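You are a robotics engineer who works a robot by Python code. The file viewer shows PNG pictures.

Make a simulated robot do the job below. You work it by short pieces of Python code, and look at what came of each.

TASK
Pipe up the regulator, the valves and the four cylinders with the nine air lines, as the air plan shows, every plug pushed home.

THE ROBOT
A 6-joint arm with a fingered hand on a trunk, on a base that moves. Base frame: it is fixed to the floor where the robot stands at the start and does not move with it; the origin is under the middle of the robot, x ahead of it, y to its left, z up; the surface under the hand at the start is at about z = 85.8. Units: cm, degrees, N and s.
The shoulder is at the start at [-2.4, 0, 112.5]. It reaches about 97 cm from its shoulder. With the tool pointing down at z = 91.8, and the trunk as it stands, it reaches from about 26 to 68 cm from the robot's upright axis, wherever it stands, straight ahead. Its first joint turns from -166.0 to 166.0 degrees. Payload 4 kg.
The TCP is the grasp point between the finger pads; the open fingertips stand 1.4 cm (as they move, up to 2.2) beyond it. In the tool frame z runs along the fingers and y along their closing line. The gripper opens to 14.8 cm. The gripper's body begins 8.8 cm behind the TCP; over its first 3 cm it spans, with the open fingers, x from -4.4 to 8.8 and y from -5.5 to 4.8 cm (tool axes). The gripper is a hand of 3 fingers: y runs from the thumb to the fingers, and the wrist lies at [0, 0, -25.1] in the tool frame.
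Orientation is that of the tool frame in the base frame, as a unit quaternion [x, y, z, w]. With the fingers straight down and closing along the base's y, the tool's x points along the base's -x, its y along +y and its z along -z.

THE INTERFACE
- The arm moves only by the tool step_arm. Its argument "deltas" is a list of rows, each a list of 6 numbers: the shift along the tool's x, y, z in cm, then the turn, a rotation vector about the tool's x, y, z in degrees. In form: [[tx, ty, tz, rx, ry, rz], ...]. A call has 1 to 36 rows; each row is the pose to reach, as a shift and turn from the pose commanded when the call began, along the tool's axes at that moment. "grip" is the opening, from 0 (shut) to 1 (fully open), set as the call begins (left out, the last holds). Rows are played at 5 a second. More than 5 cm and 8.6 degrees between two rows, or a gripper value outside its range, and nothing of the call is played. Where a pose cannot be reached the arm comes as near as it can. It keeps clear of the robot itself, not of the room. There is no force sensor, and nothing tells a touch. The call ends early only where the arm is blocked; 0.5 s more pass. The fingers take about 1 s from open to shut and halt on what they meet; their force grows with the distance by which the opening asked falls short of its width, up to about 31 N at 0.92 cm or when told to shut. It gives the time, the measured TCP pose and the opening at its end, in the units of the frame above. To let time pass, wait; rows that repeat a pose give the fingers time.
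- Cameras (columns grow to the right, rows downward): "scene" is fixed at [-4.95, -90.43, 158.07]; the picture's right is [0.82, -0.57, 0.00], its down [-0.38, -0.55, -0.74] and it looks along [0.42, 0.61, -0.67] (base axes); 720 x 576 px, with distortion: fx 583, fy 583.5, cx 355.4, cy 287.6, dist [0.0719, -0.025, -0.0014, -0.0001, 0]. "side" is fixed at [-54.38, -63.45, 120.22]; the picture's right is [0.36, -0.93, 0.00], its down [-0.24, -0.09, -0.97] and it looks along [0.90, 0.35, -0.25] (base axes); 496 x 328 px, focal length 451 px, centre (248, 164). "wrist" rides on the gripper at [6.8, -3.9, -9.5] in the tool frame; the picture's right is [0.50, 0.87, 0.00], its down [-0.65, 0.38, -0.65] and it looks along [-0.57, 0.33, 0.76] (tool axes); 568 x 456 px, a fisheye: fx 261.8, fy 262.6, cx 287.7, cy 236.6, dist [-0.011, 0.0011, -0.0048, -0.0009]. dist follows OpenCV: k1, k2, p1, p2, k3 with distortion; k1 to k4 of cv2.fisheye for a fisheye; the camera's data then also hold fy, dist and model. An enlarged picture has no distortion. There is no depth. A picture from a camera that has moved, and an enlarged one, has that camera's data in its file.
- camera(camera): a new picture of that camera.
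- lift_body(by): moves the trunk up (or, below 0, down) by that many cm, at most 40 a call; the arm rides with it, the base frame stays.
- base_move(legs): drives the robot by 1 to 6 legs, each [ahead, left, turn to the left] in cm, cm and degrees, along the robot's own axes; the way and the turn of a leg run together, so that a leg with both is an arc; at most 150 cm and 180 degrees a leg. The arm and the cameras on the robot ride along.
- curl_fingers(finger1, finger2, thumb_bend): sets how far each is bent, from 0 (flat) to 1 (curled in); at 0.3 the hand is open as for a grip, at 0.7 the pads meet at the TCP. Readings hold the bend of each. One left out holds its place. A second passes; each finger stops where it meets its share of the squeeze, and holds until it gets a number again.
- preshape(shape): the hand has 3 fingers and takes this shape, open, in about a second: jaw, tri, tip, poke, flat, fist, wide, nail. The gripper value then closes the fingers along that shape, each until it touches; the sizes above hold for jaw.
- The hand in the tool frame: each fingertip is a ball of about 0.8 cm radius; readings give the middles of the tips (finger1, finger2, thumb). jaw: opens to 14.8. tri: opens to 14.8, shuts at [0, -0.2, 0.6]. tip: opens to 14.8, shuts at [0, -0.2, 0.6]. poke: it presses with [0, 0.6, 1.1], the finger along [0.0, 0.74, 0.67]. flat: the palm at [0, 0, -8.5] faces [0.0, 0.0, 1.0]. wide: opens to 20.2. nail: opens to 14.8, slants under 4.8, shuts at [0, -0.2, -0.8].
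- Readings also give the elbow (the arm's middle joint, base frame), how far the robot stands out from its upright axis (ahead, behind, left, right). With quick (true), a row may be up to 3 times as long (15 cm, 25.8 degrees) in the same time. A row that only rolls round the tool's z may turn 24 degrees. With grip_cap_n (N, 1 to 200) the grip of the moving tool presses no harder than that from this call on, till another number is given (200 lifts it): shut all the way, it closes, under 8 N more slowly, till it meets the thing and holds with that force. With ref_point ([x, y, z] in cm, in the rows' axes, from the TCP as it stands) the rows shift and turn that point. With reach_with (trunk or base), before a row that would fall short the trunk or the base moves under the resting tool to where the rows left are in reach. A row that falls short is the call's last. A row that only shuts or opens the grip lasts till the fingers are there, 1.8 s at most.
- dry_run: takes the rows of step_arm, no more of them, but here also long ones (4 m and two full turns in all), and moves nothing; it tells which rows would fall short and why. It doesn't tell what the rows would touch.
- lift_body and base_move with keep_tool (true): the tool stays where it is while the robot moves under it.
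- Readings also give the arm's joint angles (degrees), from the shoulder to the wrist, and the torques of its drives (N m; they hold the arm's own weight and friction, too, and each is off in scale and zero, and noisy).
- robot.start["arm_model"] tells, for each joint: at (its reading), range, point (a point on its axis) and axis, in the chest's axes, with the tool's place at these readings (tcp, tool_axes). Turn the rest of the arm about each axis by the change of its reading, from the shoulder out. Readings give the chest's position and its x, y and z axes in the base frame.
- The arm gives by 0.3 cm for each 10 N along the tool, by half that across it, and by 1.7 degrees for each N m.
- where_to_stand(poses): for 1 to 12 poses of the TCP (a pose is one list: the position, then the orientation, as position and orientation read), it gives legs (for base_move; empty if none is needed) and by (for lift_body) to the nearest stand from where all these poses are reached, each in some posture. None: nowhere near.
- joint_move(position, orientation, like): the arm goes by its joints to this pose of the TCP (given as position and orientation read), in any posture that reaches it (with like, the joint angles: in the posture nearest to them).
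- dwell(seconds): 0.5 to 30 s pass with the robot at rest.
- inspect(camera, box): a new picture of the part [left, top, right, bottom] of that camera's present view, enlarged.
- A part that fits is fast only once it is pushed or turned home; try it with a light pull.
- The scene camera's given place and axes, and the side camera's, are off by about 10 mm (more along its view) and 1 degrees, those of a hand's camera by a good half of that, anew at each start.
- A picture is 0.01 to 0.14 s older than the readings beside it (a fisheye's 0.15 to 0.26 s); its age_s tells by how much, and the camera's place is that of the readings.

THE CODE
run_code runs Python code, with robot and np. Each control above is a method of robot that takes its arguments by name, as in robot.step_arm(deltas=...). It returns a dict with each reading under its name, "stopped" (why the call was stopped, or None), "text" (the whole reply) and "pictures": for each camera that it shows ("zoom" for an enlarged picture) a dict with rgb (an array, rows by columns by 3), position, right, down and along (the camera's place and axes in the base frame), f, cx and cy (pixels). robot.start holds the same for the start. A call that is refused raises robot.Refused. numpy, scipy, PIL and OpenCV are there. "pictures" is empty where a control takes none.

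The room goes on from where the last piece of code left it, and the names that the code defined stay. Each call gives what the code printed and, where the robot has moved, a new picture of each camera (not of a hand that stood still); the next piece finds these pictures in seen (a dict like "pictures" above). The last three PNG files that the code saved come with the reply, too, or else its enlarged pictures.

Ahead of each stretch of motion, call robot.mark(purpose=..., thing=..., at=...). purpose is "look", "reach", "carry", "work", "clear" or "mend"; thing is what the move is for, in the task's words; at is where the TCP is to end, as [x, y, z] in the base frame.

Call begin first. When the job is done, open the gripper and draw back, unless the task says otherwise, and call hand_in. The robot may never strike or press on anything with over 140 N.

Request:
begin()

```text
The code runs in /workdir/runs/start0.
time_s: 0.0
position: [25.8, -23.0, 113.65]
orientation: [0.001, 1.0, 0.0, -0.001]
finger_gap: 14.81
shape: jaw
bend: [0.3, 0.3, 0.3]
fingertips: [[7.04, 4.09, 0.61], [-7.14, 4.06, 0.57], [0.0, -8.28, 0.59]]
joint angles: [43.2, -6.1, 0.0, 115.7, 5.7, 65.0, -135.4]
joint torques: [-0.1, -8.82, -0.49, -5.18, -0.01, -0.05, -0.01]
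elbow: [2.38, 0.17, 149.85]
trunk travel left (down, up): [-27.5, 4.2]
robot x, y, heading: [0.02, -0.08, -0.2]
stands out: [34.0, 27.8, 35.6, 32.1]
chest position: [-5.39, -0.04, 112.98]
chest axes: [[0.9912, 0.0, -0.1322], [0.0, 1.0, 0.0], [0.1322, 0.0, 0.9912]]
at 0 s; pictures: scene, wrist, side
```

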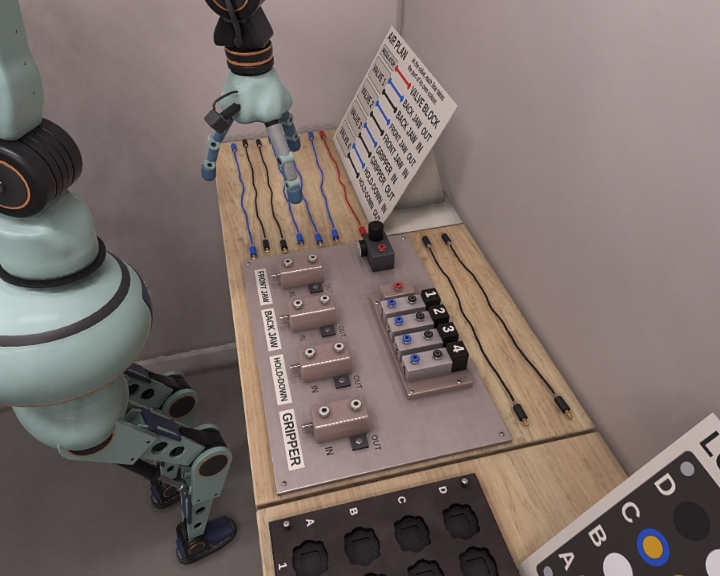

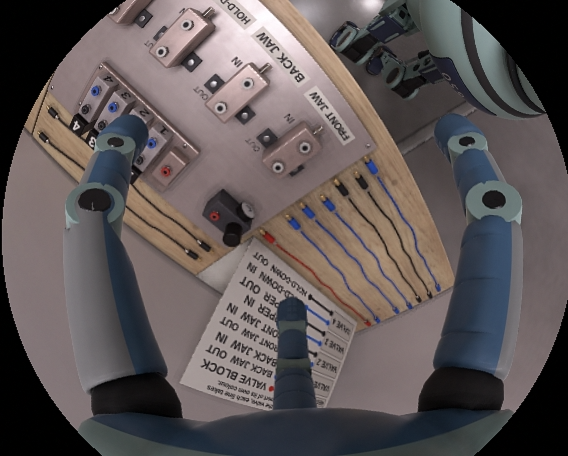

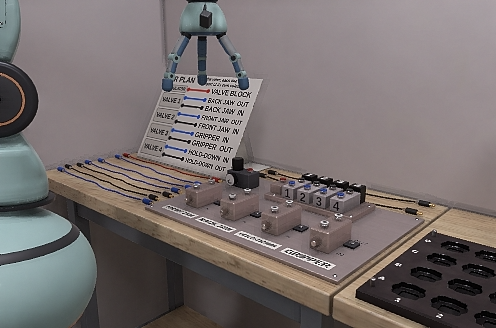

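```python
import json
print(robot.start.keys())
for k,v in robot.start.items():
    if k not in('pictures','text'): print(k, v)
for k,p in robot.start['pictures'].items():
    print(k,{a:(b if a!='rgb' else b.shape) for a,b in p.items()})
r1=robot.inspect(camera='side',box=[130,65,280,185])
r2=robot.inspect(camera='scene',box=[320,15,470,235])
r3=robot.inspect(camera='scene',box=[240,215,520,495])
print(r1['text'])
print({a:(b if a!='rgb' else b.shape) for a,b in r1['pictures']['zoom'].items()})
```

```text
dict_keys(['stopped', 'text', 'time_s', 'position', 'orientation', 'finger_gap', 'shape', 'bend', 'fingertips', 'joint angles', 'joint torques', 'elbow', 'trunk travel left (down, up)', 'robot x, y, heading', 'stands out', 'chest position', 'chest axes', 'pictures', 'arm_model'])
stopped None
time_s 0.0
position [25.8, -23.0, 113.65]
orientation [0.001, 1.0, 0.0, -0.001]
finger_gap 14.81
shape jaw
bend [0.3, 0.3, 0.3]
fingertips [[7.04, 4.09, 0.61], [-7.14, 4.06, 0.57], [0.0, -8.28, 0.59]]
joint angles [43.2, -6.1, 0.0, 115.7, 5.7, 65.0, -135.4]
joint torques [-0.1, -8.82, -0.49, -5.18, -0.01, -0.05, -0.01]
elbow [2.38, 0.17, 149.85]
trunk travel left (down, up) [-27.5, 4.2]
robot x, y, heading [0.02, -0.08, -0.2]
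stands out [34.0, 27.8, 35.6, 32.1]
chest position [-5.39, -0.04, 112.98]
chest axes [[0.9912, 0.0, -0.1322], [0.0, 1.0, 0.0], [0.1322, 0.0, 0.9912]]
arm_model {'at': [43.22, -6.15, 0.0, 115.66, 5.75, 65.03, -135.41], 'range': [[-164.0, 164.0], [-84.0, 118.0], [0.0, 0.0], [2.0, 147.0], [-164.0, 164.0], [-115.0, 115.0], [-172.0, 172.0]], 'point': [[3.0, 0.0, -16.75], [3.0, 0.0, 0.0], [2.12, 0.82, 11.17], [2.83, 0.16, 37.63], [11.36, -7.85, 37.52], [27.5, -23.02, 29.67], [28.43, -23.02, 22.74]], 'axis': [[0.0, 0.0, -1.0], [0.6848, 0.7287, 0.0], [0.0, 0.0, 0.0], [0.6848, 0.7287, 0.0], [0.6869, -0.6455, -0.3339], [0.7057, 0.7022, 0.0944], [0.1327, -0.0001, -0.9912]], 'slides': [False, False, False, False, False, False, False], 'tcp': [30.82, -23.02, 4.83], 'tool_axes': [[-0.9912, -0.0002, -0.1327], [-0.0002, 1.0, -0.0001], [0.1327, -0.0001, -0.9912]]}
scene {'position': array([ -4.95, -90.43, 158.07]), 'right': array([ 0.8231, -0.5678,  0.    ]), 'down': array([-0.3791, -0.5496, -0.7445]), 'along': array([ 0.4227,  0.6128, -0.6677]), 'f': 583.0, 'cx': 355.4, 'cy': 287.6, 'fy': 583.5, 'dist': array([ 0.0719, -0.025 , -0.0014, -0.0001,  0.    ]), 'model': 'radial', 'age_s': 0.08, 'rgb': (576, 720, 3)}
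wrist {'position': array([ 18.95, -26.82, 123.17]), 'right': array([-4.995e-01,  8.662e-01,  1.000e-04]), 'down': array([0.6551, 0.3777, 0.6543]), 'along': array([ 0.5668,  0.3269, -0.7562]), 'f': 261.8, 'cx': 287.7, 'cy': 236.6, 'fy': 262.6, 'dist': array([-0.011 ,  0.0011, -0.0048, -0.0009]), 'model': 'fisheye', 'age_s': 0.199, 'rgb': (456, 568, 3)}
side {'position': array([-54.38, -63.45, 120.22]), 'right': array([ 0.3621, -0.9321,  0.    ]), 'down': array([-0.2357, -0.0915, -0.9675]), 'along': array([ 0.9019,  0.3503, -0.2528]), 'f': 450.6, 'cx': 248.0, 'cy': 164.0, 'age_s': 0.093, 'rgb': (328, 496, 3)}
2.73 times; it has an f, cx and cy of its own
{'position': array([-54.38, -63.45, 120.22]), 'right': array([ 0.3621, -0.9321,  0.    ]), 'down': array([-0.2357, -0.0915, -0.9675]), 'along': array([ 0.9019,  0.3503, -0.2528]), 'f': 1231.6, 'cx': 365.5, 'cy': 270.6, 'age_s': 0.093, 'rgb': (328, 496, 3)}
at 0 s; pictures: 002_zoom.png, 003_zoom.png, 004_zoom.png
```

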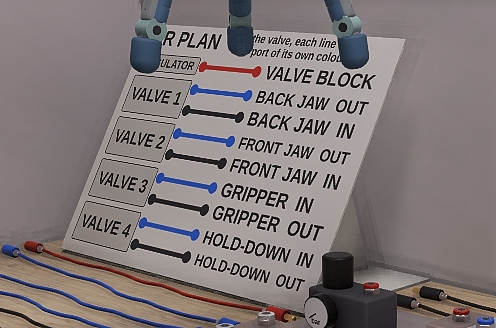

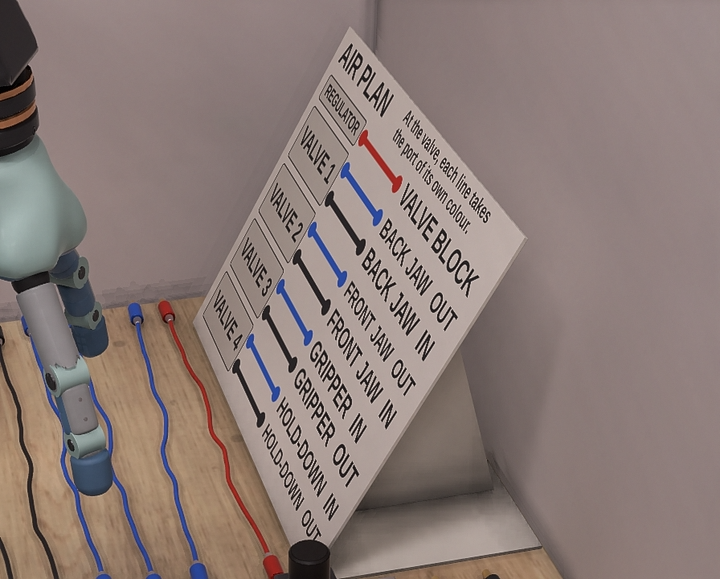

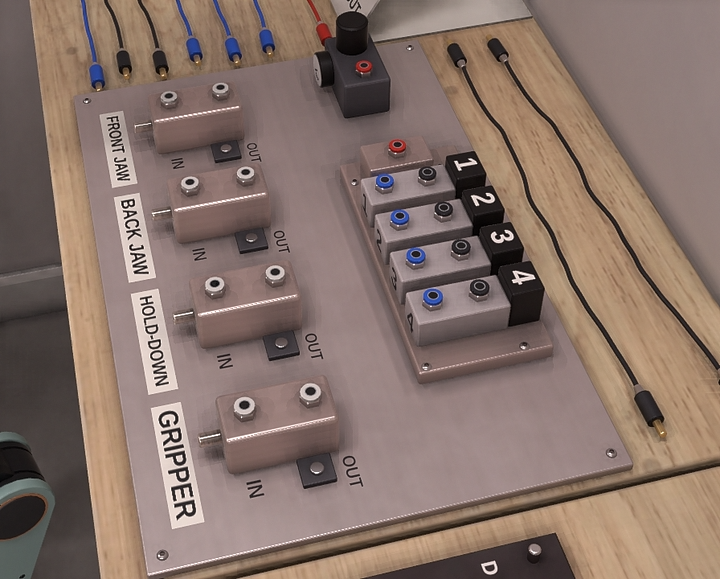

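```python
r1=robot.inspect(camera='scene',box=[235,205,355,301])
r2=robot.inspect(camera='scene',box=[480,350,600,446])
r3=robot.inspect(camera='scene',box=[360,270,480,366])
```

```text
at 0 s; pictures: 005_zoom.png, 006_zoom.png, 007_zoom.png
```

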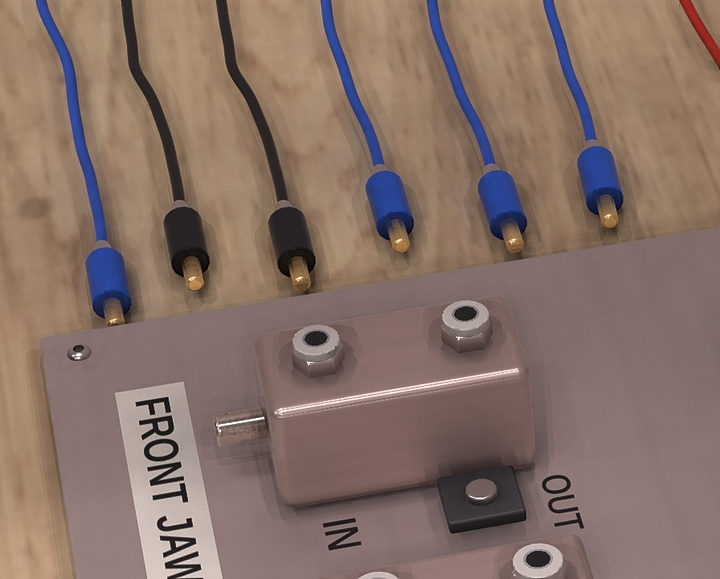

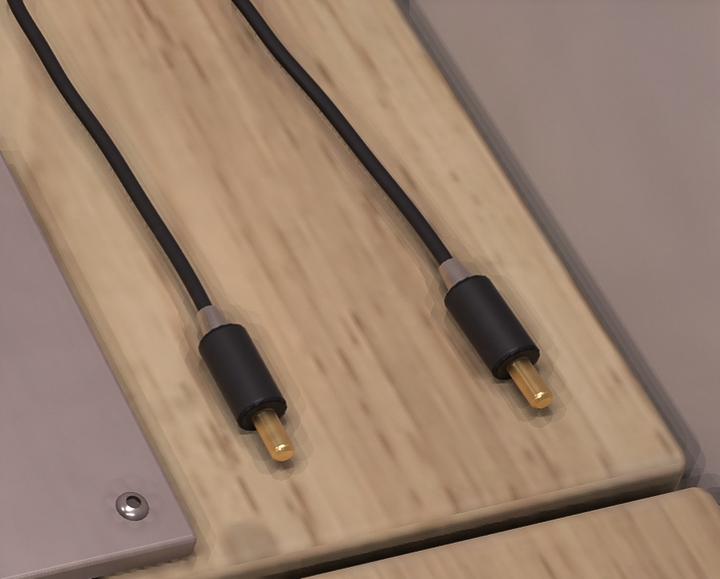

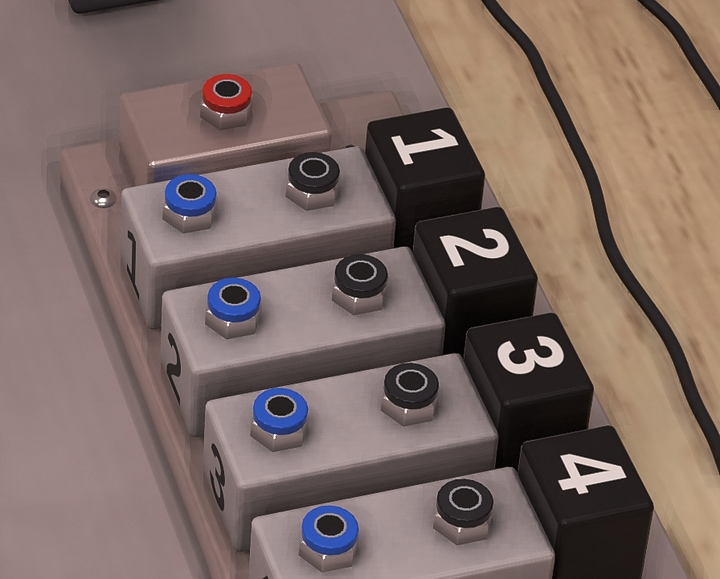

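```python
r1=robot.inspect(camera='side',box=[130,165,260,250])
r2=robot.inspect(camera='side',box=[260,165,440,285])
r3=robot.inspect(camera='wrist',box=[240,140,460,340])
```

```text
at 0 s; pictures: 008_zoom.png, 009_zoom.png, 010_zoom.png
```

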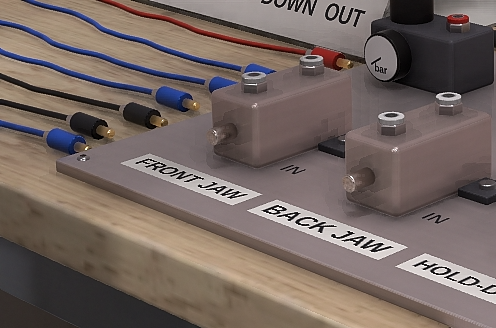

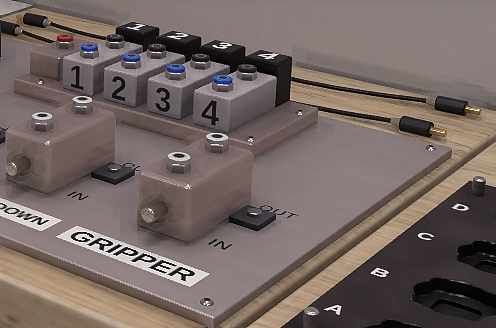

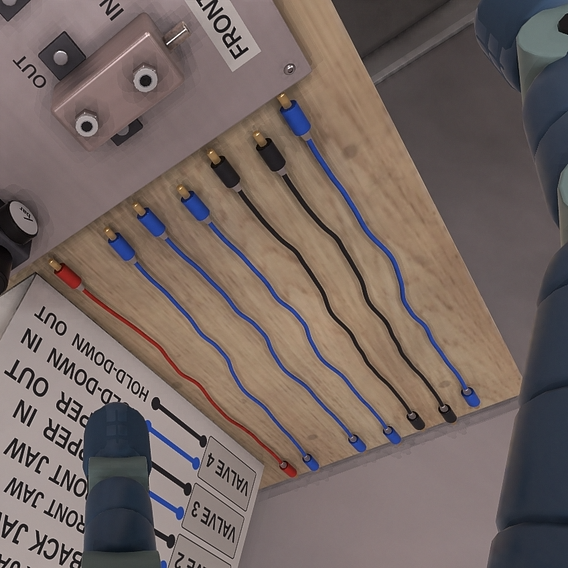

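```python
r1=robot.inspect(camera='side',box=[140,0,270,100])
r2=robot.inspect(camera='scene',box=[180,60,340,220])
r3=robot.inspect(camera='wrist',box=[230,280,360,410])
```

```text
at 0 s; pictures: 011_zoom.png, 012_zoom.png, 013_zoom.png
```

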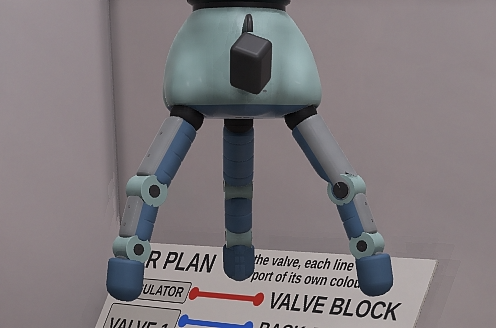

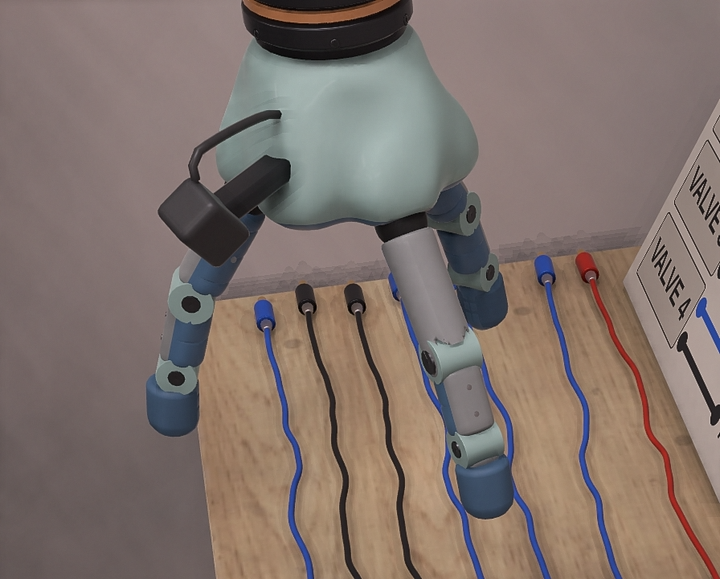

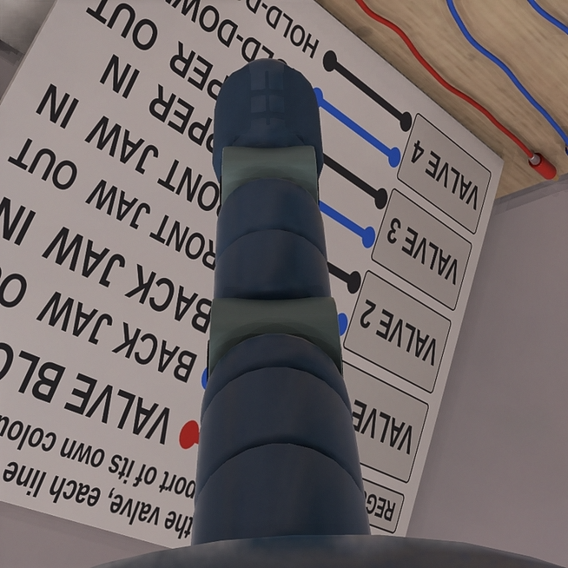

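```python
import time, cv2, pickle
from scipy.spatial.transform import Rotation as Rot
from scipy.optimize import least_squares
from PIL import Image, ImageDraw
np.set_printoptions(precision=3,suppress=True,linewidth=150)
def unit(v): v=np.asarray(v,float); return v/np.linalg.norm(v,axis=-1,keepdims=True)
def camR(p):
    M=np.array([p['right'],p['down'],p['along']],float).T
    U,_,Vt=np.linalg.svd(M); return U@Vt
def pix2c(p,uv):
    uv=np.atleast_2d(np.array(uv,float))
    m=p.get('model'); fy=p.get('fy',p['f'])
    K=np.array([[p['f'],0,p['cx']],[0,fy,p['cy']],[0,0,1.]])
    if m=='radial':
        n=cv2.undistortPoints(uv[:,None,:],K,np.array(p['dist']))[:,0]
    elif m=='fisheye':
        n=cv2.fisheye.undistortPoints(uv[:,None,:],K,np.array(p['dist']))[:,0]
    else: n=(uv-[p['cx'],p['cy']])/[p['f'],fy]
    return unit(np.c_[n,np.ones(len(n))])
def c2pix(p,X):
    X=np.atleast_2d(np.array(X,float)); m=p.get('model'); fy=p.get('fy',p['f'])
    if m=='fisheye':
        r=np.hypot(X[:,0],X[:,1])+1e-12; th=np.arctan2(r,X[:,2]); k=p['dist']
        td=th*(1+k[0]*th**2+k[1]*th**4+k[2]*th**6+k[3]*th**8)
        n=X[:,:2]*(td/r)[:,None]
    else:
        n=X[:,:2]/X[:,2:3]
        if m=='radial':
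            k1,k2,p1,p2,k3=p['dist']; r2=(n**2).sum(1); x,y=n.T; c=1+k1*r2+k2*r2**2+k3*r2**3
            n=np.c_[x*c+2*p1*x*y+p2*(r2+2*x*x),y*c+p1*(r2+2*y*y)+2*p2*x*y]
    return n*[p['f'],fy]+[p['cx'],p['cy']]
def ray0(p,uv): return np.array(p['position'],float), pix2c(p,uv)@camR(p).T
def proj0(p,X): return c2pix(p,(np.atleast_2d(X)-p['position'])@camR(p))
def tri(rays):
    A=np.zeros((3,3));b=np.zeros(3)
    for o,d in rays:
        d=unit(np.ravel(d)); P=np.eye(3)-np.outer(d,d); A+=P; b+=P@o
    X=np.linalg.solve(A,b)
    return X,[float(np.linalg.norm(np.cross(X-o,unit(np.ravel(d))))) for o,d in rays]
S0=robot.start['pictures']
def zoom(cam,box):
    return robot.inspect(camera=cam,box=[int(round(b)) for b in box])['pictures']['zoom']
z=zoom('wrist',[230,280,360,410]); print({a:(b if a!='rgb' else b.shape) for a,b in z.items()})
z=zoom('scene',[235,205,355,301]); print({a:(b if a!='rgb' else b.shape) for a,b in z.items()})
# rough triangulation
pts={'FJI':[(288,261.5),(189.5,185.5),(296,159)],'FJO':[(313,257),(204,182),(275,168)],
'GRI':[(334,411),(325,222),None],'GRO':[(362,405),(339,216),None],'REG':[(383,245),(250,170),(216,215)],'VB':[(398,285),(283,179),(166,171)]}
for k,v in pts.items():
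    rs=[ray0(S0[c],uv) for c,uv in zip(['scene','side','wrist'],v) if uv]
    print(k,*tri(rs))
```

```text
{'position': array([ 18.95, -26.82, 123.17]), 'right': array([-0.499,  0.866,  0.   ]), 'down': array([0.655, 0.378, 0.654]), 'along': array([ 0.567,  0.327, -0.756]), 'f': 884.3, 'cx': 252.1, 'cy': -147.7, 'age_s': 0.199, 'rgb': (568, 568, 3)}
{'position': array([ -4.95, -90.43, 158.07]), 'right': array([ 0.823, -0.568,  0.   ]), 'down': array([-0.379, -0.55 , -0.745]), 'along': array([ 0.423,  0.613, -0.668]), 'f': 3507.6, 'cx': 722.3, 'cy': 496.8, 'age_s': 0.08, 'rgb': (579, 720, 3)}
FJI [ 30.714 -17.389  90.845] [1.0576667702747988, 1.0903305550526041, 1.2858489893133163]
FJO [ 34.039 -19.3    91.044] [1.6603717102541096, 1.1476256967100678, 1.3274619609637794]
GRI [ 20.597 -48.562  90.248] [0.59392087633747, 0.593920876337489]
GRO [ 24.284 -50.245  90.404] [0.7630800440265056, 0.7630800440264749]
REG [ 46.122 -24.519  91.303] [1.932240893902004, 0.8532979637855737, 1.2488788708267529]
VB [ 42.038 -34.346  91.173] [1.6510821914844163, 0.8303308362496482, 0.9786167982672239]
at 0 s; pictures: 014_zoom.png, 015_zoom.png
```

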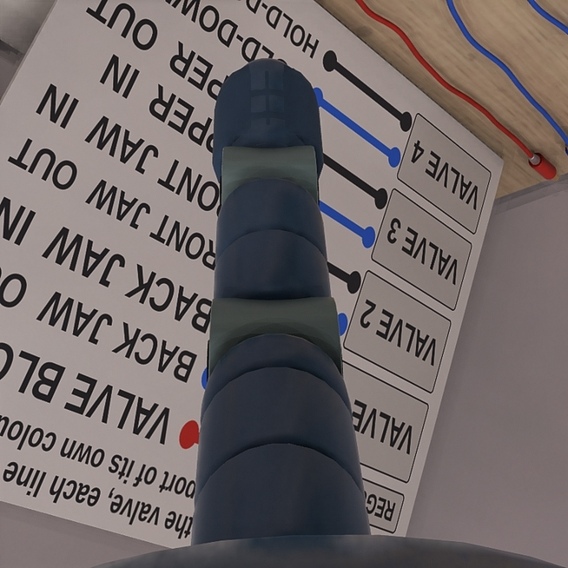

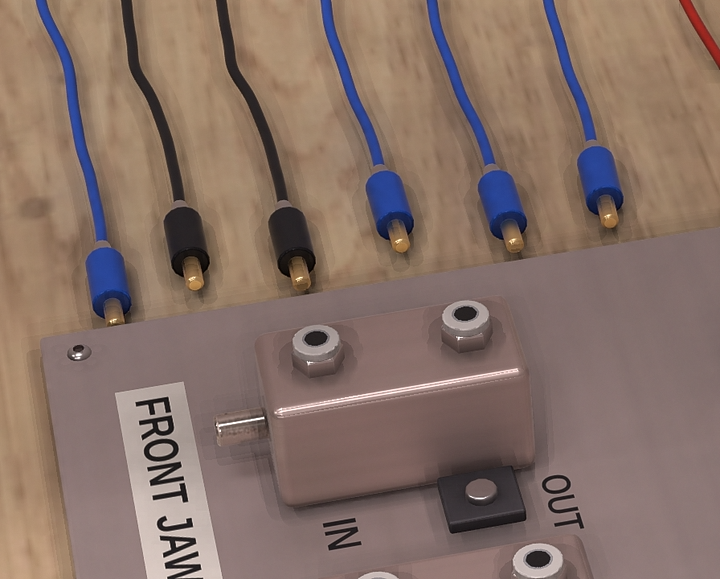

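```python
ZS=zoom('scene',[240,215,520,495])
ZW1=zoom('wrist',[130,0,390,260])
ZW2=zoom('wrist',[40,0,240,200])
```

```text
at 0 s; pictures: 016_zoom.png, 017_zoom.png, 018_zoom.png
```

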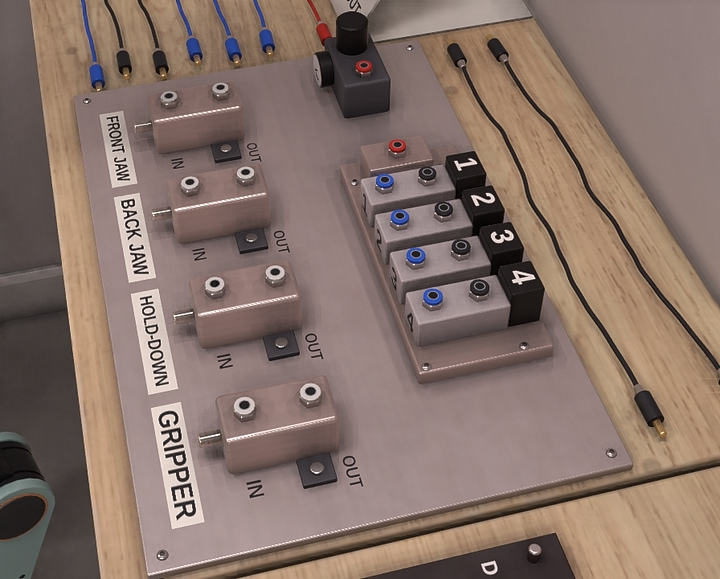

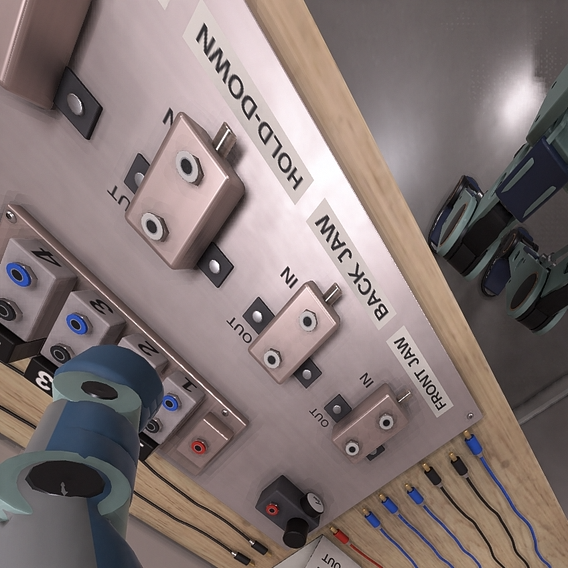

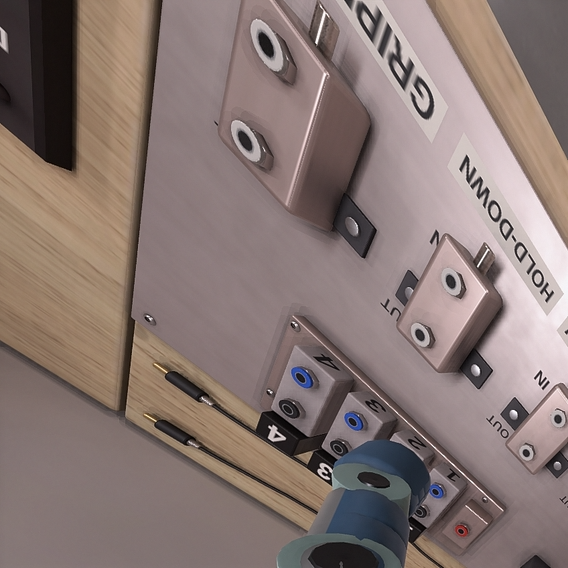

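```python
ZD1=zoom('side',[130,165,260,250]); ZD2=zoom('side',[260,165,440,285])
def pose_of(r): return np.array(r['position'],float), Rot.from_quat(r['orientation']).as_matrix()
P0,R0=pose_of(robot.start)
obs=[]  # (cam, name, pic, uv, sigma_px)
def add(cam,pic,d,s=1.0):
    for k,uv in d.items(): obs.append((cam,k,{a:b for a,b in pic.items() if a!='rgb'},np.array(uv,float),s))
add('scene',ZS,dict(FJI=(169,98),FJO=(221,89),BJI=(189,183),BJO=(246,173),HDI=(214,285),HDO=(275,273),GRI=(244,406),GRO=(310,391),REG=(364,66),VB=(397,145),V1b=(384,180),V1k=(427,173),V2b=(399,217),V2k=(443,208),V3b=(415,255),V3k=(460,246),V4b=(432,296),V4k=(479,286),S1=(86,101),S2=(410,47),S3=(162,555),S4=(611,453),M1=(354,183),M3=(426,367),M4=(524,345)))
add('wrist',ZW1,dict(FJI=(386,423),FJO=(352,449),BJI=(308,321),BJO=(271,359),HDI=(186,166),HDO=(151,226),REG=(271,510),VB=(199,448),V1b=(171,403),V3b=(76,323),V3k=(59,354),V4b=(17,274),S1=(470,416),M1=(224,413),M3=(10,215)))
add('wrist',ZW2,dict(GRI=(266,44),GRO=(245,141),S4=(149,319),M4=(270,392),V4k=(288,409)),2)
add('side',ZD1,dict(FJI=(254,75),FJO=(311,58),BJI=(390,116),BJO=(448,96),REG=(458,17),S1=(82,157)))
add('side',ZD2,dict(GRI=(179,156),GRO=(216,136),HDI=(42,116),HDO=(82,99),VB=(65,37),V1b=(89,46),V2b=(130,57),V3b=(176,67),V4b=(224,78),V4k=(246,67),V3k=(199,56),S3=(207,301),S4=(431,148),M3=(222,140),M4=(300,112)))
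# camera corrections: rotation (cam axes) + shift (cam axes)
CORR={c:np.zeros(6) for c in('scene','side','wrist')}
def campose(cam,p,corr=None):
    c=(corr or CORR)[cam]; R=camR(p)
    return np.array(p['position'],float)+R@c[3:], R@Rot.from_rotvec(c[:3]).as_matrix()
def proj(cam,p,X,corr=None):
    o,R=campose(cam,p,corr); return c2pix(p,(np.atleast_2d(X)-o)@R)
def ray(cam,p,uv):
    o,R=campose(cam,p); return o,(pix2c(p,uv)@R.T)[0]
def onz(cam,p,uv,z):
    o,d=ray(cam,p,uv); return o+d*(z-o[2])/d[2]
names=sorted({o[1] for o in obs})
PT={k:onz('scene',ZS,[o[3] for o in obs if o[1]==k and o[0]=='scene'][0],90.5) for k in names}
cams=['scene','side','wrist']
def unpack(x): return {c:x[6*i:6*i+6] for i,c in enumerate(cams)},{k:x[18+3*i:21+3*i] for i,k in enumerate(names)}
def res(x):
    C,P=unpack(x); r=[]
    for cam,k,p,uv,s in obs: r+=list((proj(cam,p,P[k],C)[0]-uv)/s)
    for c,sc in zip(cams,[1,1,.55]): r+=list(C[c][:3]/np.radians(0.7*sc))+list(C[c][3:]/(np.array([.7,.7,1.2])*sc))
    for grp in (['FJI','FJO','BJI','BJO','HDI','HDO','GRI','GRO'],['V1b','V1k','V2b','V2k','V3b','V3k','V4b','V4k'],['S1','S2','S3','S4'],['M1','M3','M4']):
        zz=np.array([P[k][2] for k in grp]); r+=list((zz-zz.mean())/0.02)
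    return np.array(r)
x0=np.r_[np.zeros(18),np.concatenate([PT[k] for k in names])]
sol=least_squares(res,x0); CORR,PT=unpack(sol.x)
print('rms',np.sqrt((sol.fun[:2*len(obs)]**2).mean()))
for c in cams: print(c,np.degrees(CORR[c][:3]),CORR[c][3:])
for k in names: print(k,PT[k])
```

```text
rms 1.9402665015790672
scene [-0.41  -0.693  0.585] [-0.069  0.878 -0.129]
side [ 0.043 -0.257  0.038] [-0.326 -0.502  0.187]
wrist [-0.296  0.434  0.243] [-0.027  0.111  0.101]
BJI [ 24.812 -28.482  91.784]
BJO [ 29.035 -30.126  91.788]
FJI [ 28.754 -18.36   91.782]
FJO [ 32.935 -19.932  91.784]
GRI [ 17.163 -48.83   91.779]
GRO [ 21.343 -50.368  91.786]
HDI [ 20.976 -38.682  91.782]
HDO [ 25.155 -40.28   91.788]
M1 [ 37.483 -33.139  88.476]
M3 [ 30.277 -50.601  88.477]
M4 [ 37.48  -53.876  88.477]
REG [ 44.747 -24.596  91.77 ]
S1 [24.808 -9.176 86.999]
S2 [ 53.66  -19.925  87.001]
S3 [  8.404 -52.514  87.003]
S4 [ 37.036 -63.353  87.002]
V1b [ 37.373 -37.184  91.926]
V1k [ 40.617 -38.471  91.927]
V2b [ 35.852 -41.05   91.926]
V2k [ 39.183 -42.217  91.927]
V3b [ 34.429 -44.862  91.926]
V3k [ 37.698 -46.056  91.932]
V4b [ 33.025 -48.669  91.924]
V4k [ 36.304 -49.869  91.93 ]
VB [ 41.132 -34.038  91.327]
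at 0 s; pictures: 019_zoom.png, 020_zoom.png
```

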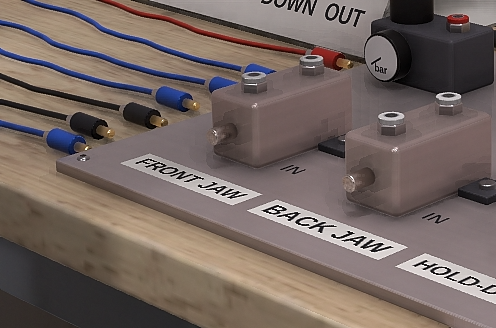

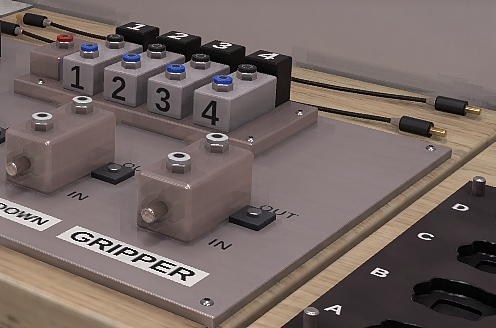

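```python
from scipy import ndimage as ndi
PORTS=['FJI','FJO','BJI','BJO','HDI','HDO','GRI','GRO','V1b','V1k','V2b','V2k','V3b','V3k','V4b','V4k','VB','REG']
SZ={'scene':(720,576),'side':(496,328),'wrist':(568,456)}
def meta(p): return {a:b for a,b in p.items() if a!='rgb'}
def zoom_at(cam,base,X,k=6):
    u,v=proj(cam,base,X)[0]; W,H=SZ[cam]
    w,h=(W/k,H/k) if cam!='wrist' else (W/k,W/k)
    l=np.clip(u-w/2,0,W-w); t=np.clip(v-h/2,0,H-h)
    return zoom(cam,[l,t,l+w,t+h])
def hole(cam,p,X,rad=0.3):
    uv=proj(cam,p,X)[0]
    ring=proj(cam,p,X+rad*np.c_[np.cos(np.arange(16)*np.pi/8),np.sin(np.arange(16)*np.pi/8),np.zeros(16)])
    g=ndi.gaussian_filter(p['rgb'].astype(float).max(2),0.6)
    # search: dark inside, light ring
    best=None
    d=ring-uv
    R=int(max(5,np.abs(d).max()*0.9))
    du,dv=np.meshgrid(np.arange(-R,R+.1,.25),np.arange(-R,R+.1,.25))
    def samp(off): return ndi.map_coordinates(g,[uv[1]+dv+off[1],uv[0]+du+off[0]],order=1,mode='nearest')
    sc=np.mean([np.minimum(samp(o*1.1),150) for o in d],0)-0.5*np.mean([samp(o*0.75) for o in d],0)-0.5*np.mean([samp(o*0.4) for o in d],0)
    i=np.unravel_index(np.argmax(sc),sc.shape); c=uv+[du[i],dv[i]]
    # refine by edge points
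    for it in range(2):
        E=[]
        for o in d:
            s=np.linspace(0.3,1.2,46); val=ndi.map_coordinates(g,[c[1]+s*o[1],c[0]+s*o[0]],order=1,mode='nearest')
            th=val[:10].mean()+0.45*(min(val.max(),140)-val[:10].mean()); j=np.argmax(val>th)
            j=max(j,1); E.append(s[j-1]+(s[1]-s[0])*(th-val[j-1])/(val[j]-val[j-1]+1e-9))
        E=np.array(E); c=c+((E[:,None]*d).mean(0))*2
    return c,E.mean()*rad,sc[i]
def crop(p,c,r=30,k=3,marks=(),txt=None):
    M=np.array([[k,0,k*(r-c[0])],[0,k,k*(r-c[1])]],float)
    im=cv2.warpAffine(p['rgb'],M,(int(2*r*k),int(2*r*k)),flags=cv2.INTER_CUBIC)
    for m,col in marks:
        for q in np.atleast_2d(m):
            q=(M@np.r_[q,1]); cv2.circle(im,(int(q[0]*16),int(q[1]*16)),16,col,-1,cv2.LINE_AA,4)
    if txt: cv2.putText(im,txt,(2,12),0,.42,(255,255,0),1)
    return im
def montage(ims,n,fn):
    h=max(i.shape[0] for i in ims); w=max(i.shape[1] for i in ims)
    M=np.zeros((h*((len(ims)+n-1)//n),w*n,3),np.uint8)
    for j,i in enumerate(ims): M[h*(j//n):h*(j//n)+i.shape[0],w*(j%n):w*(j%n)+i.shape[1]]=i
    Image.fromarray(M).save(fn)
H0={}
for cam in cams:
    ims=[]
    for k in PORTS:
        p=zoom_at(cam,S0[cam],PT[k]); c,r,s=hole(cam,p,PT[k]); H0[cam,k]=(p,c,r,s)
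        ims.append(crop(p,c,r={'scene':35,'side':25,'wrist':50}[cam],k={'scene':2,'side':2.8,'wrist':1.4}[cam],marks=[(c,(0,255,0))],txt=f'{k} {r:.2f} {s:.0f}'))
    montage(ims,6,f'h_{cam}.png')
```

```text
at 0 s; pictures: h_scene.png, h_side.png, h_wrist.png
```

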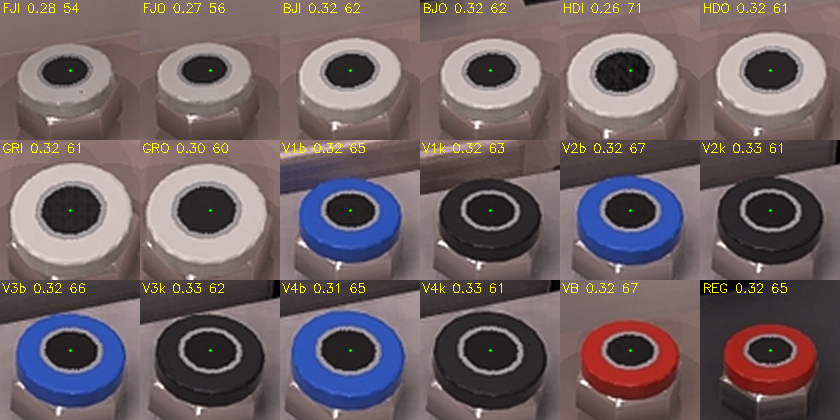

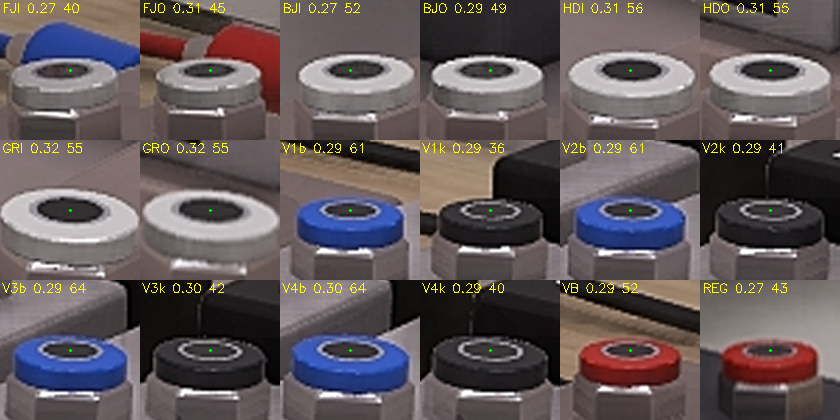

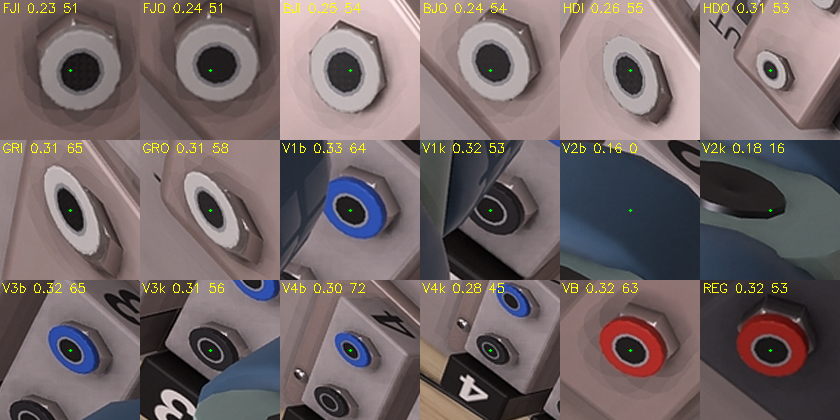

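```python
def blobc(p,c,th=88,up=4,R=45):
    g=ndi.gaussian_filter(p['rgb'].astype(float).mean(2),0.6)
    yy,xx=np.mgrid[-R:R:1/up,-R:R:1/up]
    G=ndi.map_coordinates(g,[c[1]+yy,c[0]+xx],order=1,mode='nearest')
    for t in (th,th-10,th-20,th-28):
        L,n=ndi.label(G<t); l=L[R*up,R*up]
        if l==0: return None,0
        m=ndi.binary_fill_holes(L==l)
        cn=cv2.findContours(m.astype(np.uint8),cv2.RETR_EXTERNAL,cv2.CHAIN_APPROX_NONE)[0][0]
        if len(cn)<6: return None,0
        (ex,ey),(a,b),_=cv2.fitEllipse(cn)
        ar=m.sum()
        yield np.array([c[0]+xx[m].mean(),c[1]+yy[m].mean()]),ar/up**2
def hole2(cam,p,X,c=None):
    if c is None: c,_,_=hole(cam,p,X)
    ring=proj(cam,p,X+0.32*np.c_[np.cos(np.arange(32)*np.pi/16),np.sin(np.arange(32)*np.pi/16),np.zeros(32)])
    A=cv2.contourArea(ring.astype(np.float32))
    for cc,ar in blobc(p,c,R=int(max(20,np.ptp(ring,axis=0).max()*1.2))):
        if 0.6<ar/A<1.3: return cc,ar/A
    return None,0
obs_man=list(obs); obs=[o for o in obs_man if o[1][0] in 'SM']
obs=[(a,b,c,d,2.0*e) for a,b,c,d,e in obs]
for cam in cams:
    ims=[]
    for k in PORTS:
        p,c,r,s=H0[cam,k]; cc,q=hole2(cam,p,PT[k],c)
        if cc is not None and not(cam=='wrist' and k in('V2b','V2k')): obs.append((cam,k,meta(p),cc,0.5))
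        ims.append(crop(p,c if cc is None else cc,r={'scene':35,'side':25,'wrist':50}[cam],k={'scene':2,'side':2.8,'wrist':1.4}[cam],marks=[] if cc is None else [(cc,(0,255,0))],txt=f'{k} {q:.2f}'))
    montage(ims,6,f'h_{cam}.png')
sol=least_squares(res,sol.x); CORR,PT=unpack(sol.x)
print('rms',np.sqrt((sol.fun[:2*len(obs)]**2).mean()))
for c in cams: print(c,np.degrees(CORR[c][:3]),CORR[c][3:])
for k in names: print(k,PT[k],[ (o[0],(proj(o[0],o[2],PT[k])[0]-o[3]).round(1)) for o in obs if o[1]==k])
```

```text
rms 0.9968599107508386
scene [-0.654 -0.642  0.504] [-0.152  0.746 -0.394]
side [ 0.015 -0.251  0.103] [-0.2   -0.437  0.38 ]
wrist [0.18  0.216 0.09 ] [-0.013  0.093  0.148]
BJI [ 24.691 -28.753  91.813] [('scene', array([-0.1, -0. ])), ('side', array([ 0.1, -0.1])), ('wrist', array([-0.,  0.]))]
BJO [ 28.862 -30.336  91.821] [('scene', array([ 0.1, -0. ])), ('side', array([-0.1,  0.1])), ('wrist', array([ 0., -0.]))]
FJI [ 28.552 -18.606  91.813] [('scene', array([-0.1,  0. ])), ('side', array([-0. , -0.1])), ('wrist', array([-0.1,  0. ]))]
FJO [ 32.72  -20.191  91.823] [('scene', array([0.1, 0.1])), ('side', array([0. , 0.1])), ('wrist', array([0.1, 0. ]))]
GRI [ 16.977 -49.041  91.815] [('scene', array([ 0.1, -0.1])), ('side', array([-0.1,  0.1])), ('wrist', array([-0.1, -0.1]))]
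GRO [ 21.142 -50.627  91.819] [('scene', array([0. , 0.1])), ('side', array([-0.1, -0.1])), ('wrist', array([-0.,  0.]))]
HDI [ 20.83  -38.901  91.814] [('scene', array([-0.1,  0. ])), ('side', array([ 0.1, -0.1])), ('wrist', array([0., 0.]))]
HDO [ 24.997 -40.486  91.826] [('scene', array([0. , 0.1])), ('side', array([0., 0.])), ('wrist', array([0.1, 0.1]))]
M1 [ 37.275 -33.435  88.465] [('scene', array([ 0.2, -1.1])), ('wrist', array([-0.1, -1. ]))]
M3 [ 30.081 -50.851  88.467] [('scene', array([-9.4, -5.1])), ('wrist', array([8.1, 0.5])), ('side', array([18.9, -1.7]))]
M4 [ 37.299 -54.089  88.466] [('scene', array([-0.1,  0.2])), ('wrist', array([-1.1,  0.3])), ('side', array([-0.2, -0.4]))]
REG [ 44.547 -24.802  91.753] [('scene', array([ 0., -0.])), ('side', array([ 0.1, -0. ])), ('wrist', array([ 0.1, -0.1]))]
S1 [24.578 -9.548 87.01 ] [('scene', array([-0. , -0.7])), ('wrist', array([ 0.5, -0.3])), ('side', array([0.4, 0.1]))]
S2 [ 53.339 -20.375  87.011] [('scene', array([-0., -0.]))]
S3 [  8.214 -52.698  87.011] [('scene', array([-0. , -0.3])), ('side', array([0.2, 0.3]))]
S4 [ 36.845 -63.574  87.011] [('scene', array([ 0.2, -0.1])), ('wrist', array([-0.4, -0.3])), ('side', array([-0.3,  0.3]))]
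V1b [ 37.237 -37.47   91.95 ] [('scene', array([ 0. , -0.1])), ('side', array([-0.1,  0. ])), ('wrist', array([-0.1, -0. ]))]
V1k [ 40.494 -38.711  91.955] [('scene', array([0., 0.])), ('side', array([-0.,  0.])), ('wrist', array([0., 0.]))]
V2b [ 35.787 -41.277  91.954] [('scene', array([0., 0.])), ('side', array([-0.,  0.]))]
V2k [ 39.049 -42.516  91.955] [('scene', array([0.1, 0.1])), ('side', array([-0.1, -0. ]))]
V3b [ 34.343 -45.079  91.949] [('scene', array([ 0., -0.])), ('side', array([-0.1, -0. ])), ('wrist', array([-0.1, -0. ]))]
V3k [ 37.604 -46.319  91.954] [('scene', array([ 0., -0.])), ('side', array([-0.1,  0.1])), ('wrist', array([-0.1, -0. ]))]
V4b [ 32.891 -48.883  91.949] [('scene', array([-0., -0.])), ('side', array([ 0., -0.])), ('wrist', array([-0.1,  0. ]))]
V4k [ 36.155 -50.124  91.956] [('scene', array([0., 0.])), ('side', array([-0.1,  0.1])), ('wrist', array([-0.1,  0.1]))]
VB [ 40.927 -34.313  91.369] [('scene', array([ 0., -0.])), ('side', array([-0., -0.])), ('wrist', array([ 0., -0.]))]
at 0 s; pictures: h_scene.png, h_side.png, h_wrist.png
```

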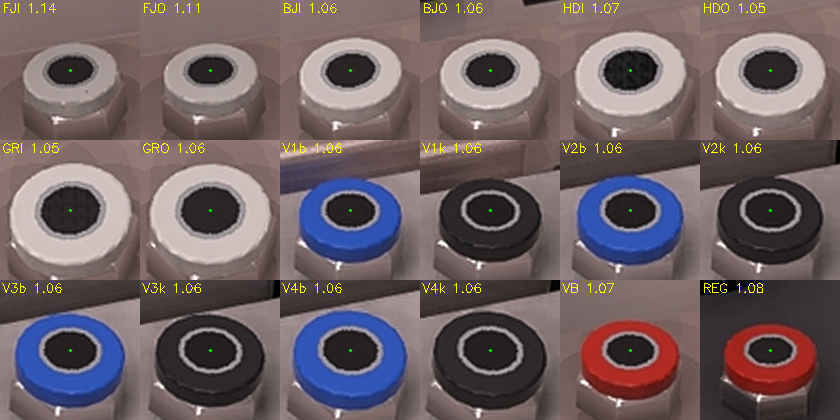

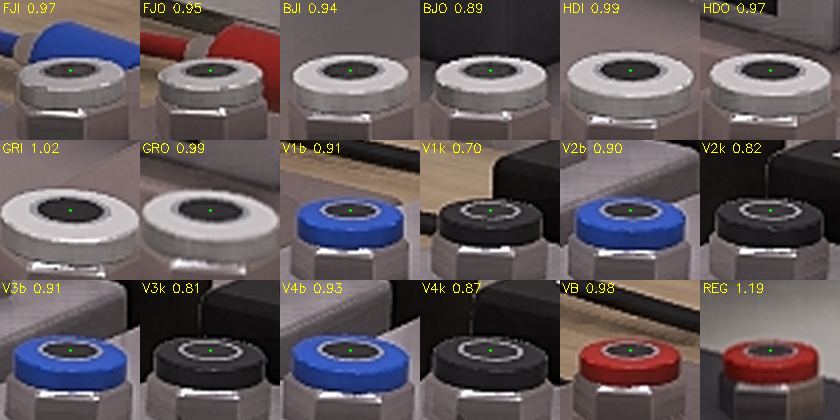

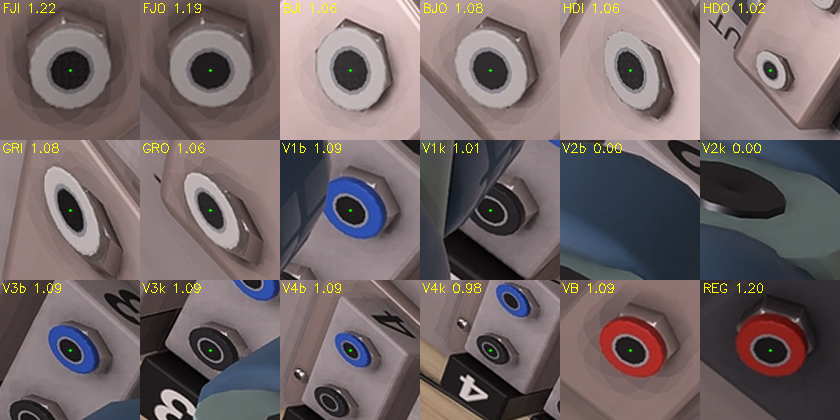

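```python
obs=[o for o in obs if not (o[1]=='M3' and o[0]!='scene')]
sol=least_squares(res,sol.x); CORR,PT=unpack(sol.x)
print('rms',np.sqrt((sol.fun[:2*len(obs)]**2).mean()))
for c in cams: print(c,np.degrees(CORR[c][:3]),CORR[c][3:])
for k in PORTS+['S1','S2','S3','S4']: print(k,PT[k])
ex=unit(PT['S2']-PT['S1']); ey=unit(PT['S1']-PT['S3']); print(ex,ey,np.degrees(np.arctan2(ex[1],ex[0])),np.linalg.norm(PT['S2']-PT['S1']),np.linalg.norm(PT['S1']-PT['S3']))
ZA=zoom('wrist',[310,150,404,244])
ZB=zoom('side',[380,190,462,245])
ZC=zoom('side',[150,50,232,105])
def up(p,k,fn,box=None):
    im=Image.fromarray(p['rgb'])
    if box: im=im.crop(box)
    im.resize((int(im.width*k),int(im.height*k)),Image.BICUBIC).save(fn)
up(ZA,2,'a.png'); up(ZB,2,'b.png'); up(ZC,2,'c.png')
```

```text
rms 0.12122878326741637
scene [-0.687 -0.646  0.514] [-0.13   0.708 -0.428]
side [ 0.006 -0.241  0.112] [-0.194 -0.447  0.389]
wrist [0.19  0.173 0.063] [-0.007  0.078  0.161]
FJI [ 28.549 -18.636  91.813]
FJO [ 32.716 -20.22   91.822]
BJI [ 24.691 -28.775  91.811]
BJO [ 28.861 -30.359  91.818]
HDI [ 20.83  -38.921  91.811]
HDO [ 24.998 -40.507  91.823]
GRI [ 16.976 -49.061  91.814]
GRO [ 21.141 -50.649  91.818]
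V1b [ 37.239 -37.495  91.944]
V1k [ 40.496 -38.736  91.949]
V2b [ 35.79  -41.3    91.948]
V2k [ 39.053 -42.54   91.948]
V3b [ 34.345 -45.103  91.944]
V3k [ 37.607 -46.344  91.948]
V4b [ 32.894 -48.907  91.944]
V4k [ 36.158 -50.148  91.95 ]
VB [ 40.928 -34.339  91.363]
REG [ 44.546 -24.829  91.745]
S1 [24.574 -9.581 87.011]
S2 [ 53.326 -20.42   87.012]
S3 [  8.209 -52.717  87.012]
S4 [ 36.842 -63.602  87.012]
[ 0.936 -0.353  0.   ] [ 0.355  0.935 -0.   ] -20.654649344176168 30.72667661254437 46.135547784830145
at 0 s; pictures: a.png, b.png, c.png
```

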